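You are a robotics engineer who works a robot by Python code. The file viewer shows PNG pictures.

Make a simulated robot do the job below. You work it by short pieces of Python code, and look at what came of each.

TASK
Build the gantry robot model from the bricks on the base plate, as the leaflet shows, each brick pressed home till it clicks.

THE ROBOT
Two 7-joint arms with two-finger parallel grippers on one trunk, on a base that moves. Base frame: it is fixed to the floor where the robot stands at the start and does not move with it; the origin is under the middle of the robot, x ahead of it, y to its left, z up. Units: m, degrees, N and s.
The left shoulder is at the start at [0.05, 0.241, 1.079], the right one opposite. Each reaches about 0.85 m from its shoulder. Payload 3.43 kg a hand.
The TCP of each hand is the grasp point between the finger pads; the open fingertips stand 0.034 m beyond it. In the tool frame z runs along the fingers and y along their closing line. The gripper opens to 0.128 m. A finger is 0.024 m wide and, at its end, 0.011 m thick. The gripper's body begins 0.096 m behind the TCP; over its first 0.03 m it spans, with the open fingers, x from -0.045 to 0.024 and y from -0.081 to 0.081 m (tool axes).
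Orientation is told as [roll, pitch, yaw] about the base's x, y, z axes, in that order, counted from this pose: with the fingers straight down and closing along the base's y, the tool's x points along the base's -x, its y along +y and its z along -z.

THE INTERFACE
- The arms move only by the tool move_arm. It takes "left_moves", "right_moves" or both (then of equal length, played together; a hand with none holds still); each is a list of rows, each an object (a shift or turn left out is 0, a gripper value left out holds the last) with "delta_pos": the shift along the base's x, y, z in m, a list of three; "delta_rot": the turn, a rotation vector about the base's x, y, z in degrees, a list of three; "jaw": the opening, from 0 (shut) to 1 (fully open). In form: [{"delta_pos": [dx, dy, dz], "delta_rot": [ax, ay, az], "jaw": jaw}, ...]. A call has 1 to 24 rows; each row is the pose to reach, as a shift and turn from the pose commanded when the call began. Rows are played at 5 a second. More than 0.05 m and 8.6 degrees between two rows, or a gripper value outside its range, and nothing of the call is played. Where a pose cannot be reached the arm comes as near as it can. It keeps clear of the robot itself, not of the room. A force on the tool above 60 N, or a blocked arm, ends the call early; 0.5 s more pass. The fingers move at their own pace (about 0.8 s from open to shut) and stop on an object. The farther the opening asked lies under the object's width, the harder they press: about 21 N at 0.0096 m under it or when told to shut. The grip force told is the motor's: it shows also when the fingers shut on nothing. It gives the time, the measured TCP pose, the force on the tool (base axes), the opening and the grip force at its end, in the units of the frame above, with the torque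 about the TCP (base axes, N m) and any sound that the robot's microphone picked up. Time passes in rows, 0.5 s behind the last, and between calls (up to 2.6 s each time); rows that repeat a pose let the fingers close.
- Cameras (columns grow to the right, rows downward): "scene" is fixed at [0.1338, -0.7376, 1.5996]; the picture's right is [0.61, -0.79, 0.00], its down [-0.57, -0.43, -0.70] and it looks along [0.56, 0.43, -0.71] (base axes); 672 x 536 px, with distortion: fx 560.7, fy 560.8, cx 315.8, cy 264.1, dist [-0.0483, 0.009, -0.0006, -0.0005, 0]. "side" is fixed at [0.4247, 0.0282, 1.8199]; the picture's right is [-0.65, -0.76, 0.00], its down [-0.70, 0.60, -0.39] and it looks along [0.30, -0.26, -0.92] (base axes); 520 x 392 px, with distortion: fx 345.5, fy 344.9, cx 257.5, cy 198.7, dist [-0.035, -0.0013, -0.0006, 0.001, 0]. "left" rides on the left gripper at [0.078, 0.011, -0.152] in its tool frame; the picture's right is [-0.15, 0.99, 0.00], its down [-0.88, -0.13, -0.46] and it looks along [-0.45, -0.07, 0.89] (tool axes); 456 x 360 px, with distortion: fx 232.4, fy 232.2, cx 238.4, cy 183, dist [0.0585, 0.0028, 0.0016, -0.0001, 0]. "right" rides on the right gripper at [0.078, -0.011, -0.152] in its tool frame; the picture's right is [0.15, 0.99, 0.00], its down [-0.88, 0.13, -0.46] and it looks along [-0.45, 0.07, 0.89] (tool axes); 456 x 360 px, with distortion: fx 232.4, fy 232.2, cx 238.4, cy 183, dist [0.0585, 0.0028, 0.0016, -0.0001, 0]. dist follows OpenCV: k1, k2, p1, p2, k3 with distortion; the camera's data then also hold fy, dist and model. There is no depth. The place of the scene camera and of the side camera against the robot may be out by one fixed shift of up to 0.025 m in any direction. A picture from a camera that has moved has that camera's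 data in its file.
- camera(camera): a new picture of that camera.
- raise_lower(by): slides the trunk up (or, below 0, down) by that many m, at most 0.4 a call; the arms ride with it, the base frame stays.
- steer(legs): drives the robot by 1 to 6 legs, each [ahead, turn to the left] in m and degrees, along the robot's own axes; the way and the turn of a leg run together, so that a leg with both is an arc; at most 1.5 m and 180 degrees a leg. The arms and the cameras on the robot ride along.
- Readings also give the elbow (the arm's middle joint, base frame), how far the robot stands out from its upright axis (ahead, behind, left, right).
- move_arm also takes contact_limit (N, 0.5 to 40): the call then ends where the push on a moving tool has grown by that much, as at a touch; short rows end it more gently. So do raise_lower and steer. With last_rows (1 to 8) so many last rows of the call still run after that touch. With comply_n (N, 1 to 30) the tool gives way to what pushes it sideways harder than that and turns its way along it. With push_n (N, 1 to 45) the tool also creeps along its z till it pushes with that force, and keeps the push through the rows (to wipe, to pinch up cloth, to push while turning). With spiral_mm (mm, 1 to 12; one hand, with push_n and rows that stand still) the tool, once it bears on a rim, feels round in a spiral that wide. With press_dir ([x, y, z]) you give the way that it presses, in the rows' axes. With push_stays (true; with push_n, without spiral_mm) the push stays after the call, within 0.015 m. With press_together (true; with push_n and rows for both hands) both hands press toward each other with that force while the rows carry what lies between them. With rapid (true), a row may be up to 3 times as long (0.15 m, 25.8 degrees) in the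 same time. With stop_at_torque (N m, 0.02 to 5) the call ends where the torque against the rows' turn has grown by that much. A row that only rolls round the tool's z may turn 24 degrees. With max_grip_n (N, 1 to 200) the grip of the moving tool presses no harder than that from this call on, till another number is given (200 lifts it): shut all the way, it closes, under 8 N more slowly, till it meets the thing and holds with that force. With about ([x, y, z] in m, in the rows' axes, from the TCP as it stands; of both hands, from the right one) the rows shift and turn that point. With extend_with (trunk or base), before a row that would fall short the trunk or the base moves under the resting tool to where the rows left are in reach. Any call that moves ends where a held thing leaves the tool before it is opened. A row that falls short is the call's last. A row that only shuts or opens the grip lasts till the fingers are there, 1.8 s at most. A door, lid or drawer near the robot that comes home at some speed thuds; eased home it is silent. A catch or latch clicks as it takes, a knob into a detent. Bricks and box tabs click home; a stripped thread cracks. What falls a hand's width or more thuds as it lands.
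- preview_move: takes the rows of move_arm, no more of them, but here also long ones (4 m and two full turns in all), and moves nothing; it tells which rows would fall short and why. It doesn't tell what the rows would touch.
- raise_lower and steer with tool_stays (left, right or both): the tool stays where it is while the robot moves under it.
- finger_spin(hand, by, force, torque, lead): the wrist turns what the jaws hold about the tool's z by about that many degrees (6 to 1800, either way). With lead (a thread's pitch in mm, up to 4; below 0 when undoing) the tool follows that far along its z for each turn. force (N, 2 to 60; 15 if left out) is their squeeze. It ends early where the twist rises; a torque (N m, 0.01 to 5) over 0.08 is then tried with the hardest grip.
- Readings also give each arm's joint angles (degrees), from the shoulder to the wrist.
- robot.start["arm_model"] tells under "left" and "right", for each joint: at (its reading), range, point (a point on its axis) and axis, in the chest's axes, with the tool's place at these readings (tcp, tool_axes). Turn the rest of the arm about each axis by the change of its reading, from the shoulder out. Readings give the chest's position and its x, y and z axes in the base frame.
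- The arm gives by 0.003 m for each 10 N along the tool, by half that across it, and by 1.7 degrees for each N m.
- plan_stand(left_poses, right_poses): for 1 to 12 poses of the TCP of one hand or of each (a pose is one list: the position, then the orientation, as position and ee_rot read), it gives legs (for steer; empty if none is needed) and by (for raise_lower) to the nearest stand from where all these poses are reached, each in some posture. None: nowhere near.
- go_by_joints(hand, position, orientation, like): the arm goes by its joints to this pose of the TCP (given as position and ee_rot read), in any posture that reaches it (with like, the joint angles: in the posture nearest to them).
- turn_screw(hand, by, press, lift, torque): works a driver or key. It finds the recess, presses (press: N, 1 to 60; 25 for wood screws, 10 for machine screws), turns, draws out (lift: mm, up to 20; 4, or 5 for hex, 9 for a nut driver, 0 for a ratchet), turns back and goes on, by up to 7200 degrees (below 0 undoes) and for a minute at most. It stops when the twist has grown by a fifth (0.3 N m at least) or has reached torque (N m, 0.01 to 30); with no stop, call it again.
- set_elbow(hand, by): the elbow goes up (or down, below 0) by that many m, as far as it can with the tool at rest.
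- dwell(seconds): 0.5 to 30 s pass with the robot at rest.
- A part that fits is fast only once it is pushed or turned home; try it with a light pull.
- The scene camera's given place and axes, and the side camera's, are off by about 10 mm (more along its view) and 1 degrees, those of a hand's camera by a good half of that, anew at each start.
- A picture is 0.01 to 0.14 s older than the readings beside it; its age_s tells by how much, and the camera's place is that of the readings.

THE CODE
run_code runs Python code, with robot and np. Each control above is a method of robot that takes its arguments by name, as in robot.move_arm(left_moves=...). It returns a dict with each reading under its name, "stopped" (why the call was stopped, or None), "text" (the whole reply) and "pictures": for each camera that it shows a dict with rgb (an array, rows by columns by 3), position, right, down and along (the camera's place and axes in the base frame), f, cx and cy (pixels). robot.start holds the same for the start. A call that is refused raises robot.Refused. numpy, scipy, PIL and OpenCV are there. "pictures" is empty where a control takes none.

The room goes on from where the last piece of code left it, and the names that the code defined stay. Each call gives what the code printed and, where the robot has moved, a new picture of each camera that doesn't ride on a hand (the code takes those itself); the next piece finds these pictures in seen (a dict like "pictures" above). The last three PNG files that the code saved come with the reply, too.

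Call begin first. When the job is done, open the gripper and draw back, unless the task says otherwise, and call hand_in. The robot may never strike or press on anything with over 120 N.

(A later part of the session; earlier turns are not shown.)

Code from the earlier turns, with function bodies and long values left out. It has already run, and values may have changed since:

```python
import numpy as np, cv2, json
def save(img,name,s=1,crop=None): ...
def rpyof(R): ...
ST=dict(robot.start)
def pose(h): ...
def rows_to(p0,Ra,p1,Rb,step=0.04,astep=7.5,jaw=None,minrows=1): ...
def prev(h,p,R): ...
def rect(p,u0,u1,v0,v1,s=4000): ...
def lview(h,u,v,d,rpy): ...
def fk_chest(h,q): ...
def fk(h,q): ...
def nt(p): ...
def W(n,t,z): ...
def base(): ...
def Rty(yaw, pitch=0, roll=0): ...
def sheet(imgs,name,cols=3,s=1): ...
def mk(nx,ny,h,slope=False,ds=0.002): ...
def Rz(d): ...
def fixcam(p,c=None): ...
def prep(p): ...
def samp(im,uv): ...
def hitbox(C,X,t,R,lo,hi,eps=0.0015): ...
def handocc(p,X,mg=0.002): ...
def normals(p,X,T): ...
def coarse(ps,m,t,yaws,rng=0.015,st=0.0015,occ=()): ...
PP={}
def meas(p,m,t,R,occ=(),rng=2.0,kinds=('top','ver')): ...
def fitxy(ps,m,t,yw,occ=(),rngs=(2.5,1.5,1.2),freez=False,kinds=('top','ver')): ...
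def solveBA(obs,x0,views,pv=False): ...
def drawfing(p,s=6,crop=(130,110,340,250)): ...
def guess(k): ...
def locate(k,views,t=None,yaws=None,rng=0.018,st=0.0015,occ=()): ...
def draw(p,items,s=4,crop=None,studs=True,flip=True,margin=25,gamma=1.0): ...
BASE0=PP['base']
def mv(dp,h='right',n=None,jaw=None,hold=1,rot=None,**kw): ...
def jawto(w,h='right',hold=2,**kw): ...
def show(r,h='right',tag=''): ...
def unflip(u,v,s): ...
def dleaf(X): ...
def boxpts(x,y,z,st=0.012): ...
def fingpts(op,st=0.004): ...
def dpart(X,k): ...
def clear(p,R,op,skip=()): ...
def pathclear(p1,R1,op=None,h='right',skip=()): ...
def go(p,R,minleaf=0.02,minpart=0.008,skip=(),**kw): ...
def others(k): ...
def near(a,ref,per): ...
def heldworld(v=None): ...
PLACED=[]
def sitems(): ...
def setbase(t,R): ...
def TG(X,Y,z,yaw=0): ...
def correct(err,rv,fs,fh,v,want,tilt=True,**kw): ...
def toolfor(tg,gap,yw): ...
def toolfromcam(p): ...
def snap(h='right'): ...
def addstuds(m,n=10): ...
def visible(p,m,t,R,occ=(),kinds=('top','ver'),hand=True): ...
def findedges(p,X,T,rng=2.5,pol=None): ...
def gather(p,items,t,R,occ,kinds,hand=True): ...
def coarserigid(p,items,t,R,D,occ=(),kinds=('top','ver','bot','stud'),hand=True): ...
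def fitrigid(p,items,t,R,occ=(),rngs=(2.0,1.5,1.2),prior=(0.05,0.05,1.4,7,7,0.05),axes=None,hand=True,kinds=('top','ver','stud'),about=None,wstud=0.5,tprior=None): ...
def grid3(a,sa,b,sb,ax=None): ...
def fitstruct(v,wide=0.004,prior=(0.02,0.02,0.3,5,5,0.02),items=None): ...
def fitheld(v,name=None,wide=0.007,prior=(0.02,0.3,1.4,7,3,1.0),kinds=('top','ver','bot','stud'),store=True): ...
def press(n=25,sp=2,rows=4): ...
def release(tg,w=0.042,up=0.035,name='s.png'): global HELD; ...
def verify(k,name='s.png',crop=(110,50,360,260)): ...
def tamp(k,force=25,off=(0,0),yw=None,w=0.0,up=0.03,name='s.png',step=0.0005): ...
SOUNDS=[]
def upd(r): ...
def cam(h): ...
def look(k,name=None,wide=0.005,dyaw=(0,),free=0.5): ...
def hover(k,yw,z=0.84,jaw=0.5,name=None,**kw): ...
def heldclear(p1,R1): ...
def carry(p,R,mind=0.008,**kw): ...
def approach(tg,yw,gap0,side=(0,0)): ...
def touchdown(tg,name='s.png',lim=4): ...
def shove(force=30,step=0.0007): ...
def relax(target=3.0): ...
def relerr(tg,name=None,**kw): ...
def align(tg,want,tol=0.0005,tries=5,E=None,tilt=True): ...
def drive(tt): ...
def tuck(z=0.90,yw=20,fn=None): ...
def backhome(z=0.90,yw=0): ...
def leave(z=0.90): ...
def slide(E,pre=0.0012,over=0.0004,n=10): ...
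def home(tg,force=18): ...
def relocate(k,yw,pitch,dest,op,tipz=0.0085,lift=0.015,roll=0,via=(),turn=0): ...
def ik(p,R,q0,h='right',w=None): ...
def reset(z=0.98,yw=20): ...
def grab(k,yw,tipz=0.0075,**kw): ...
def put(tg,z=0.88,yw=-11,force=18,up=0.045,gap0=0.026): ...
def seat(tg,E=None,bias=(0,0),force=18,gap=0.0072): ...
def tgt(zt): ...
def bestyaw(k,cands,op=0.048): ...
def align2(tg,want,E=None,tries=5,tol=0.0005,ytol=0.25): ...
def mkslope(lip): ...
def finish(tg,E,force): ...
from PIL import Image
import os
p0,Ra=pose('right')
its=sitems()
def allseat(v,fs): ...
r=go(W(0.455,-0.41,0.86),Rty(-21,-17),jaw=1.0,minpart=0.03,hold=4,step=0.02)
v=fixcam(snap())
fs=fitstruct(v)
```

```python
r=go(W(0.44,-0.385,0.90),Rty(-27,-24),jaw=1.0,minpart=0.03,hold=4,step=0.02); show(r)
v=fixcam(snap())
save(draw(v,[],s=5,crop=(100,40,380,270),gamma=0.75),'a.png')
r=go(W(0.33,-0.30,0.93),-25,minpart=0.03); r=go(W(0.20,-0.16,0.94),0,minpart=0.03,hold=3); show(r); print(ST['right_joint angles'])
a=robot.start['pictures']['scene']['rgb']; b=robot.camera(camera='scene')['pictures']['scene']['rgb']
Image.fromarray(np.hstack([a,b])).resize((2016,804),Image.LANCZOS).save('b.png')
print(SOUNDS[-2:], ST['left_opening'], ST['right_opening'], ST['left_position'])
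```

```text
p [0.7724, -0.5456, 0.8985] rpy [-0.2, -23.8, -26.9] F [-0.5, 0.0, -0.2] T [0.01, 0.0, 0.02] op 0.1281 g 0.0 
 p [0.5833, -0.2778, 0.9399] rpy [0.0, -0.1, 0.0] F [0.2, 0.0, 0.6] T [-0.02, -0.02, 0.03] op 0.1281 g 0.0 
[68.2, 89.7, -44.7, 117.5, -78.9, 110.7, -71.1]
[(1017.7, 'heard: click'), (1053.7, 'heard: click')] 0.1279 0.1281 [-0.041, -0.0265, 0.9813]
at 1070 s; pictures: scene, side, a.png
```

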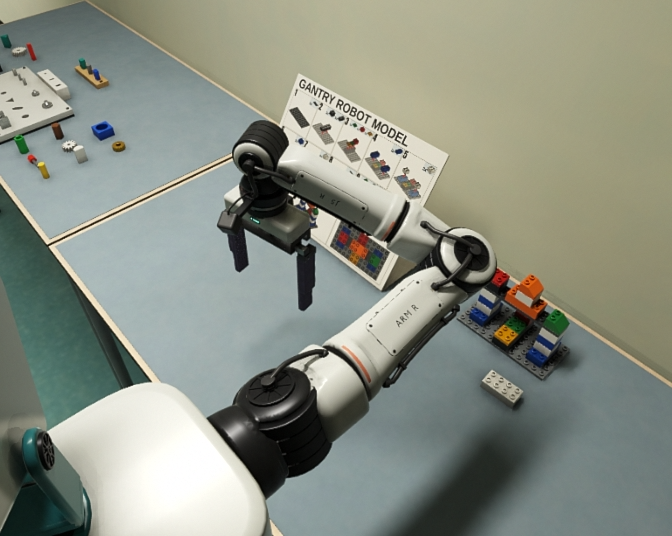

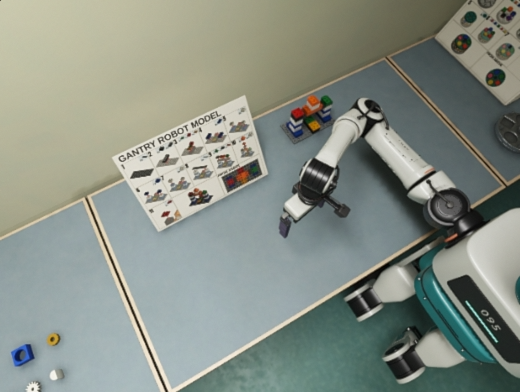

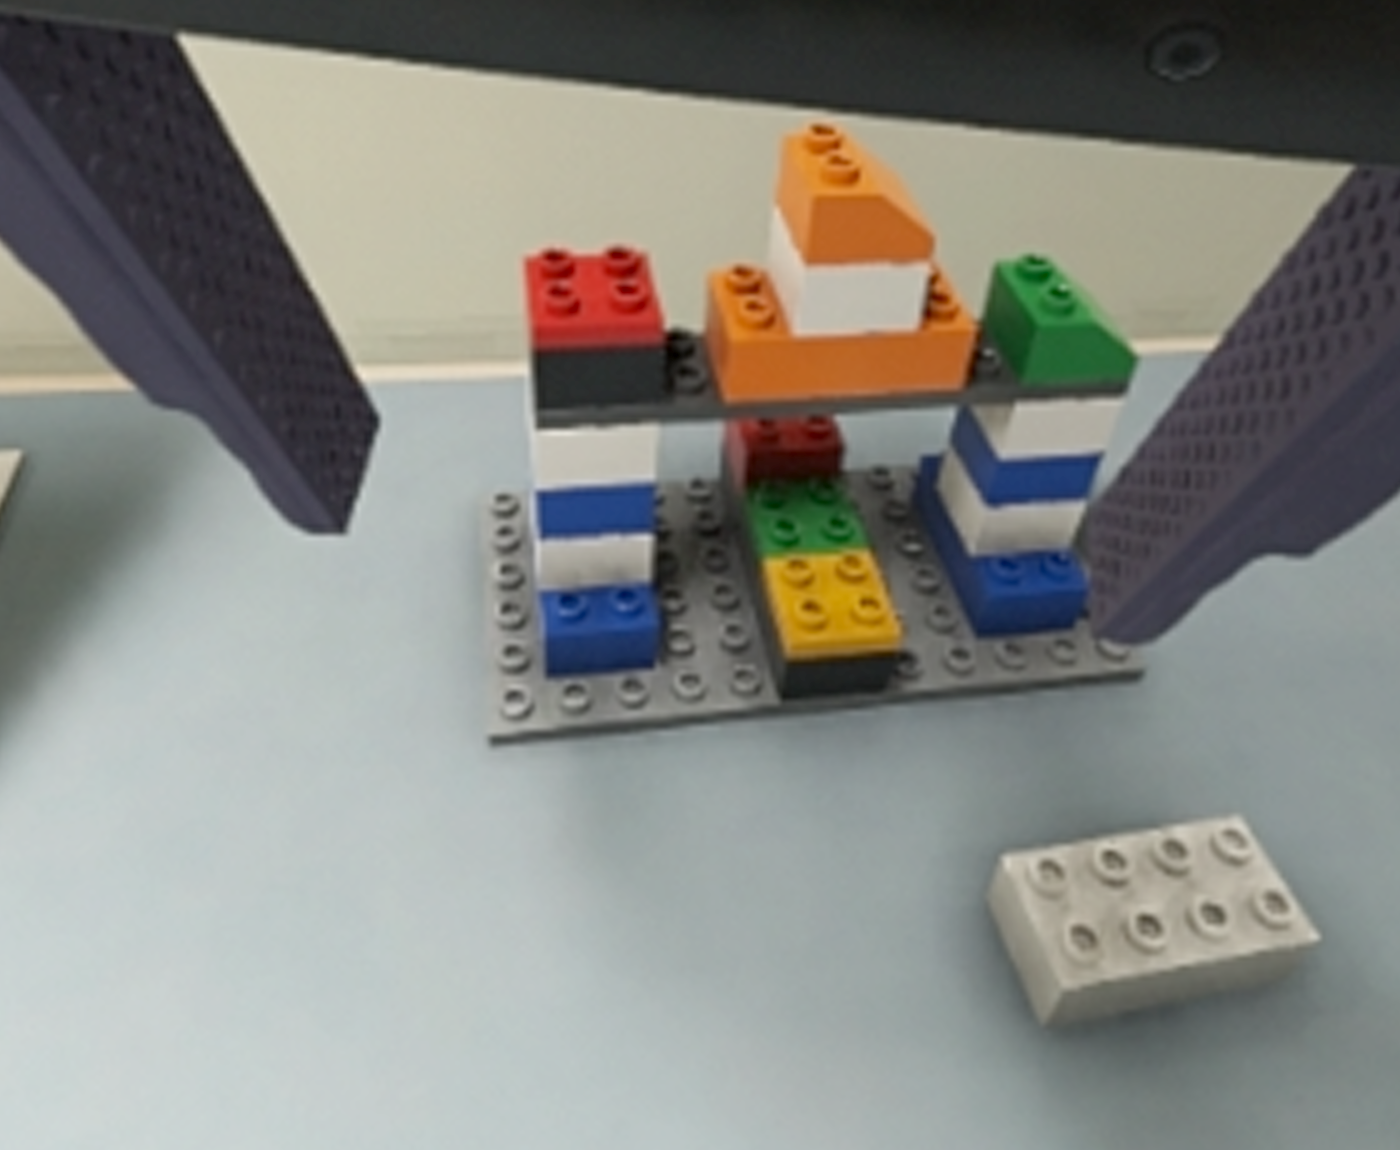

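```python
print(os.getcwd())
im=Image.fromarray(np.hstack([a,b])).resize((1800,718),Image.LANCZOS)
im.save('cmp.png'); print(os.path.abspath('cmp.png'))
```

```text
/workdir/runs/start0
/workdir/runs/start0/cmp.png
at 1070 s; pictures: cmp.png
```

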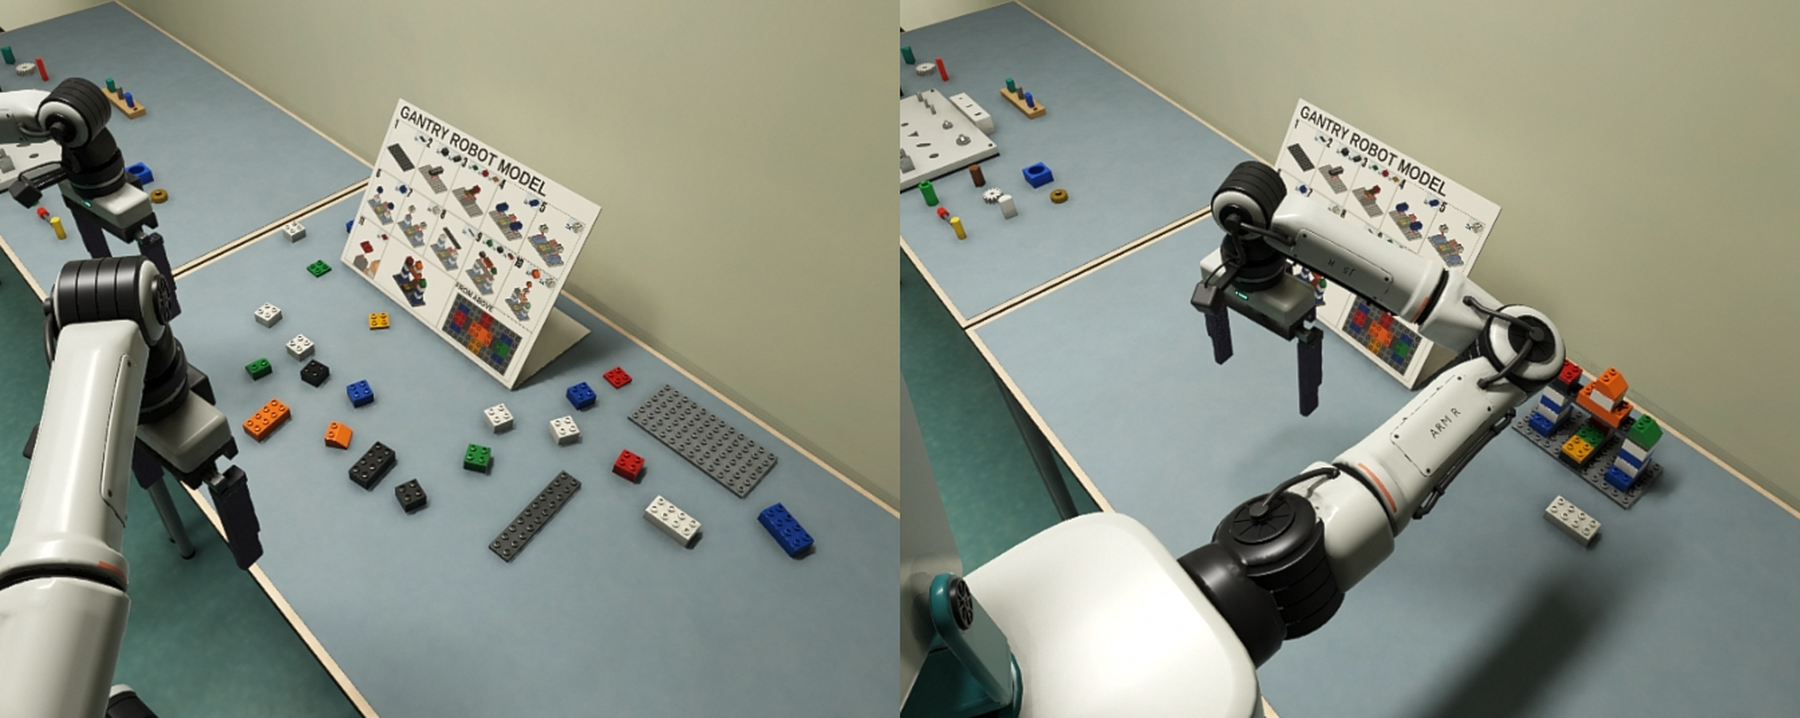

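Request:
hand_in()

```text
Handed in.
```

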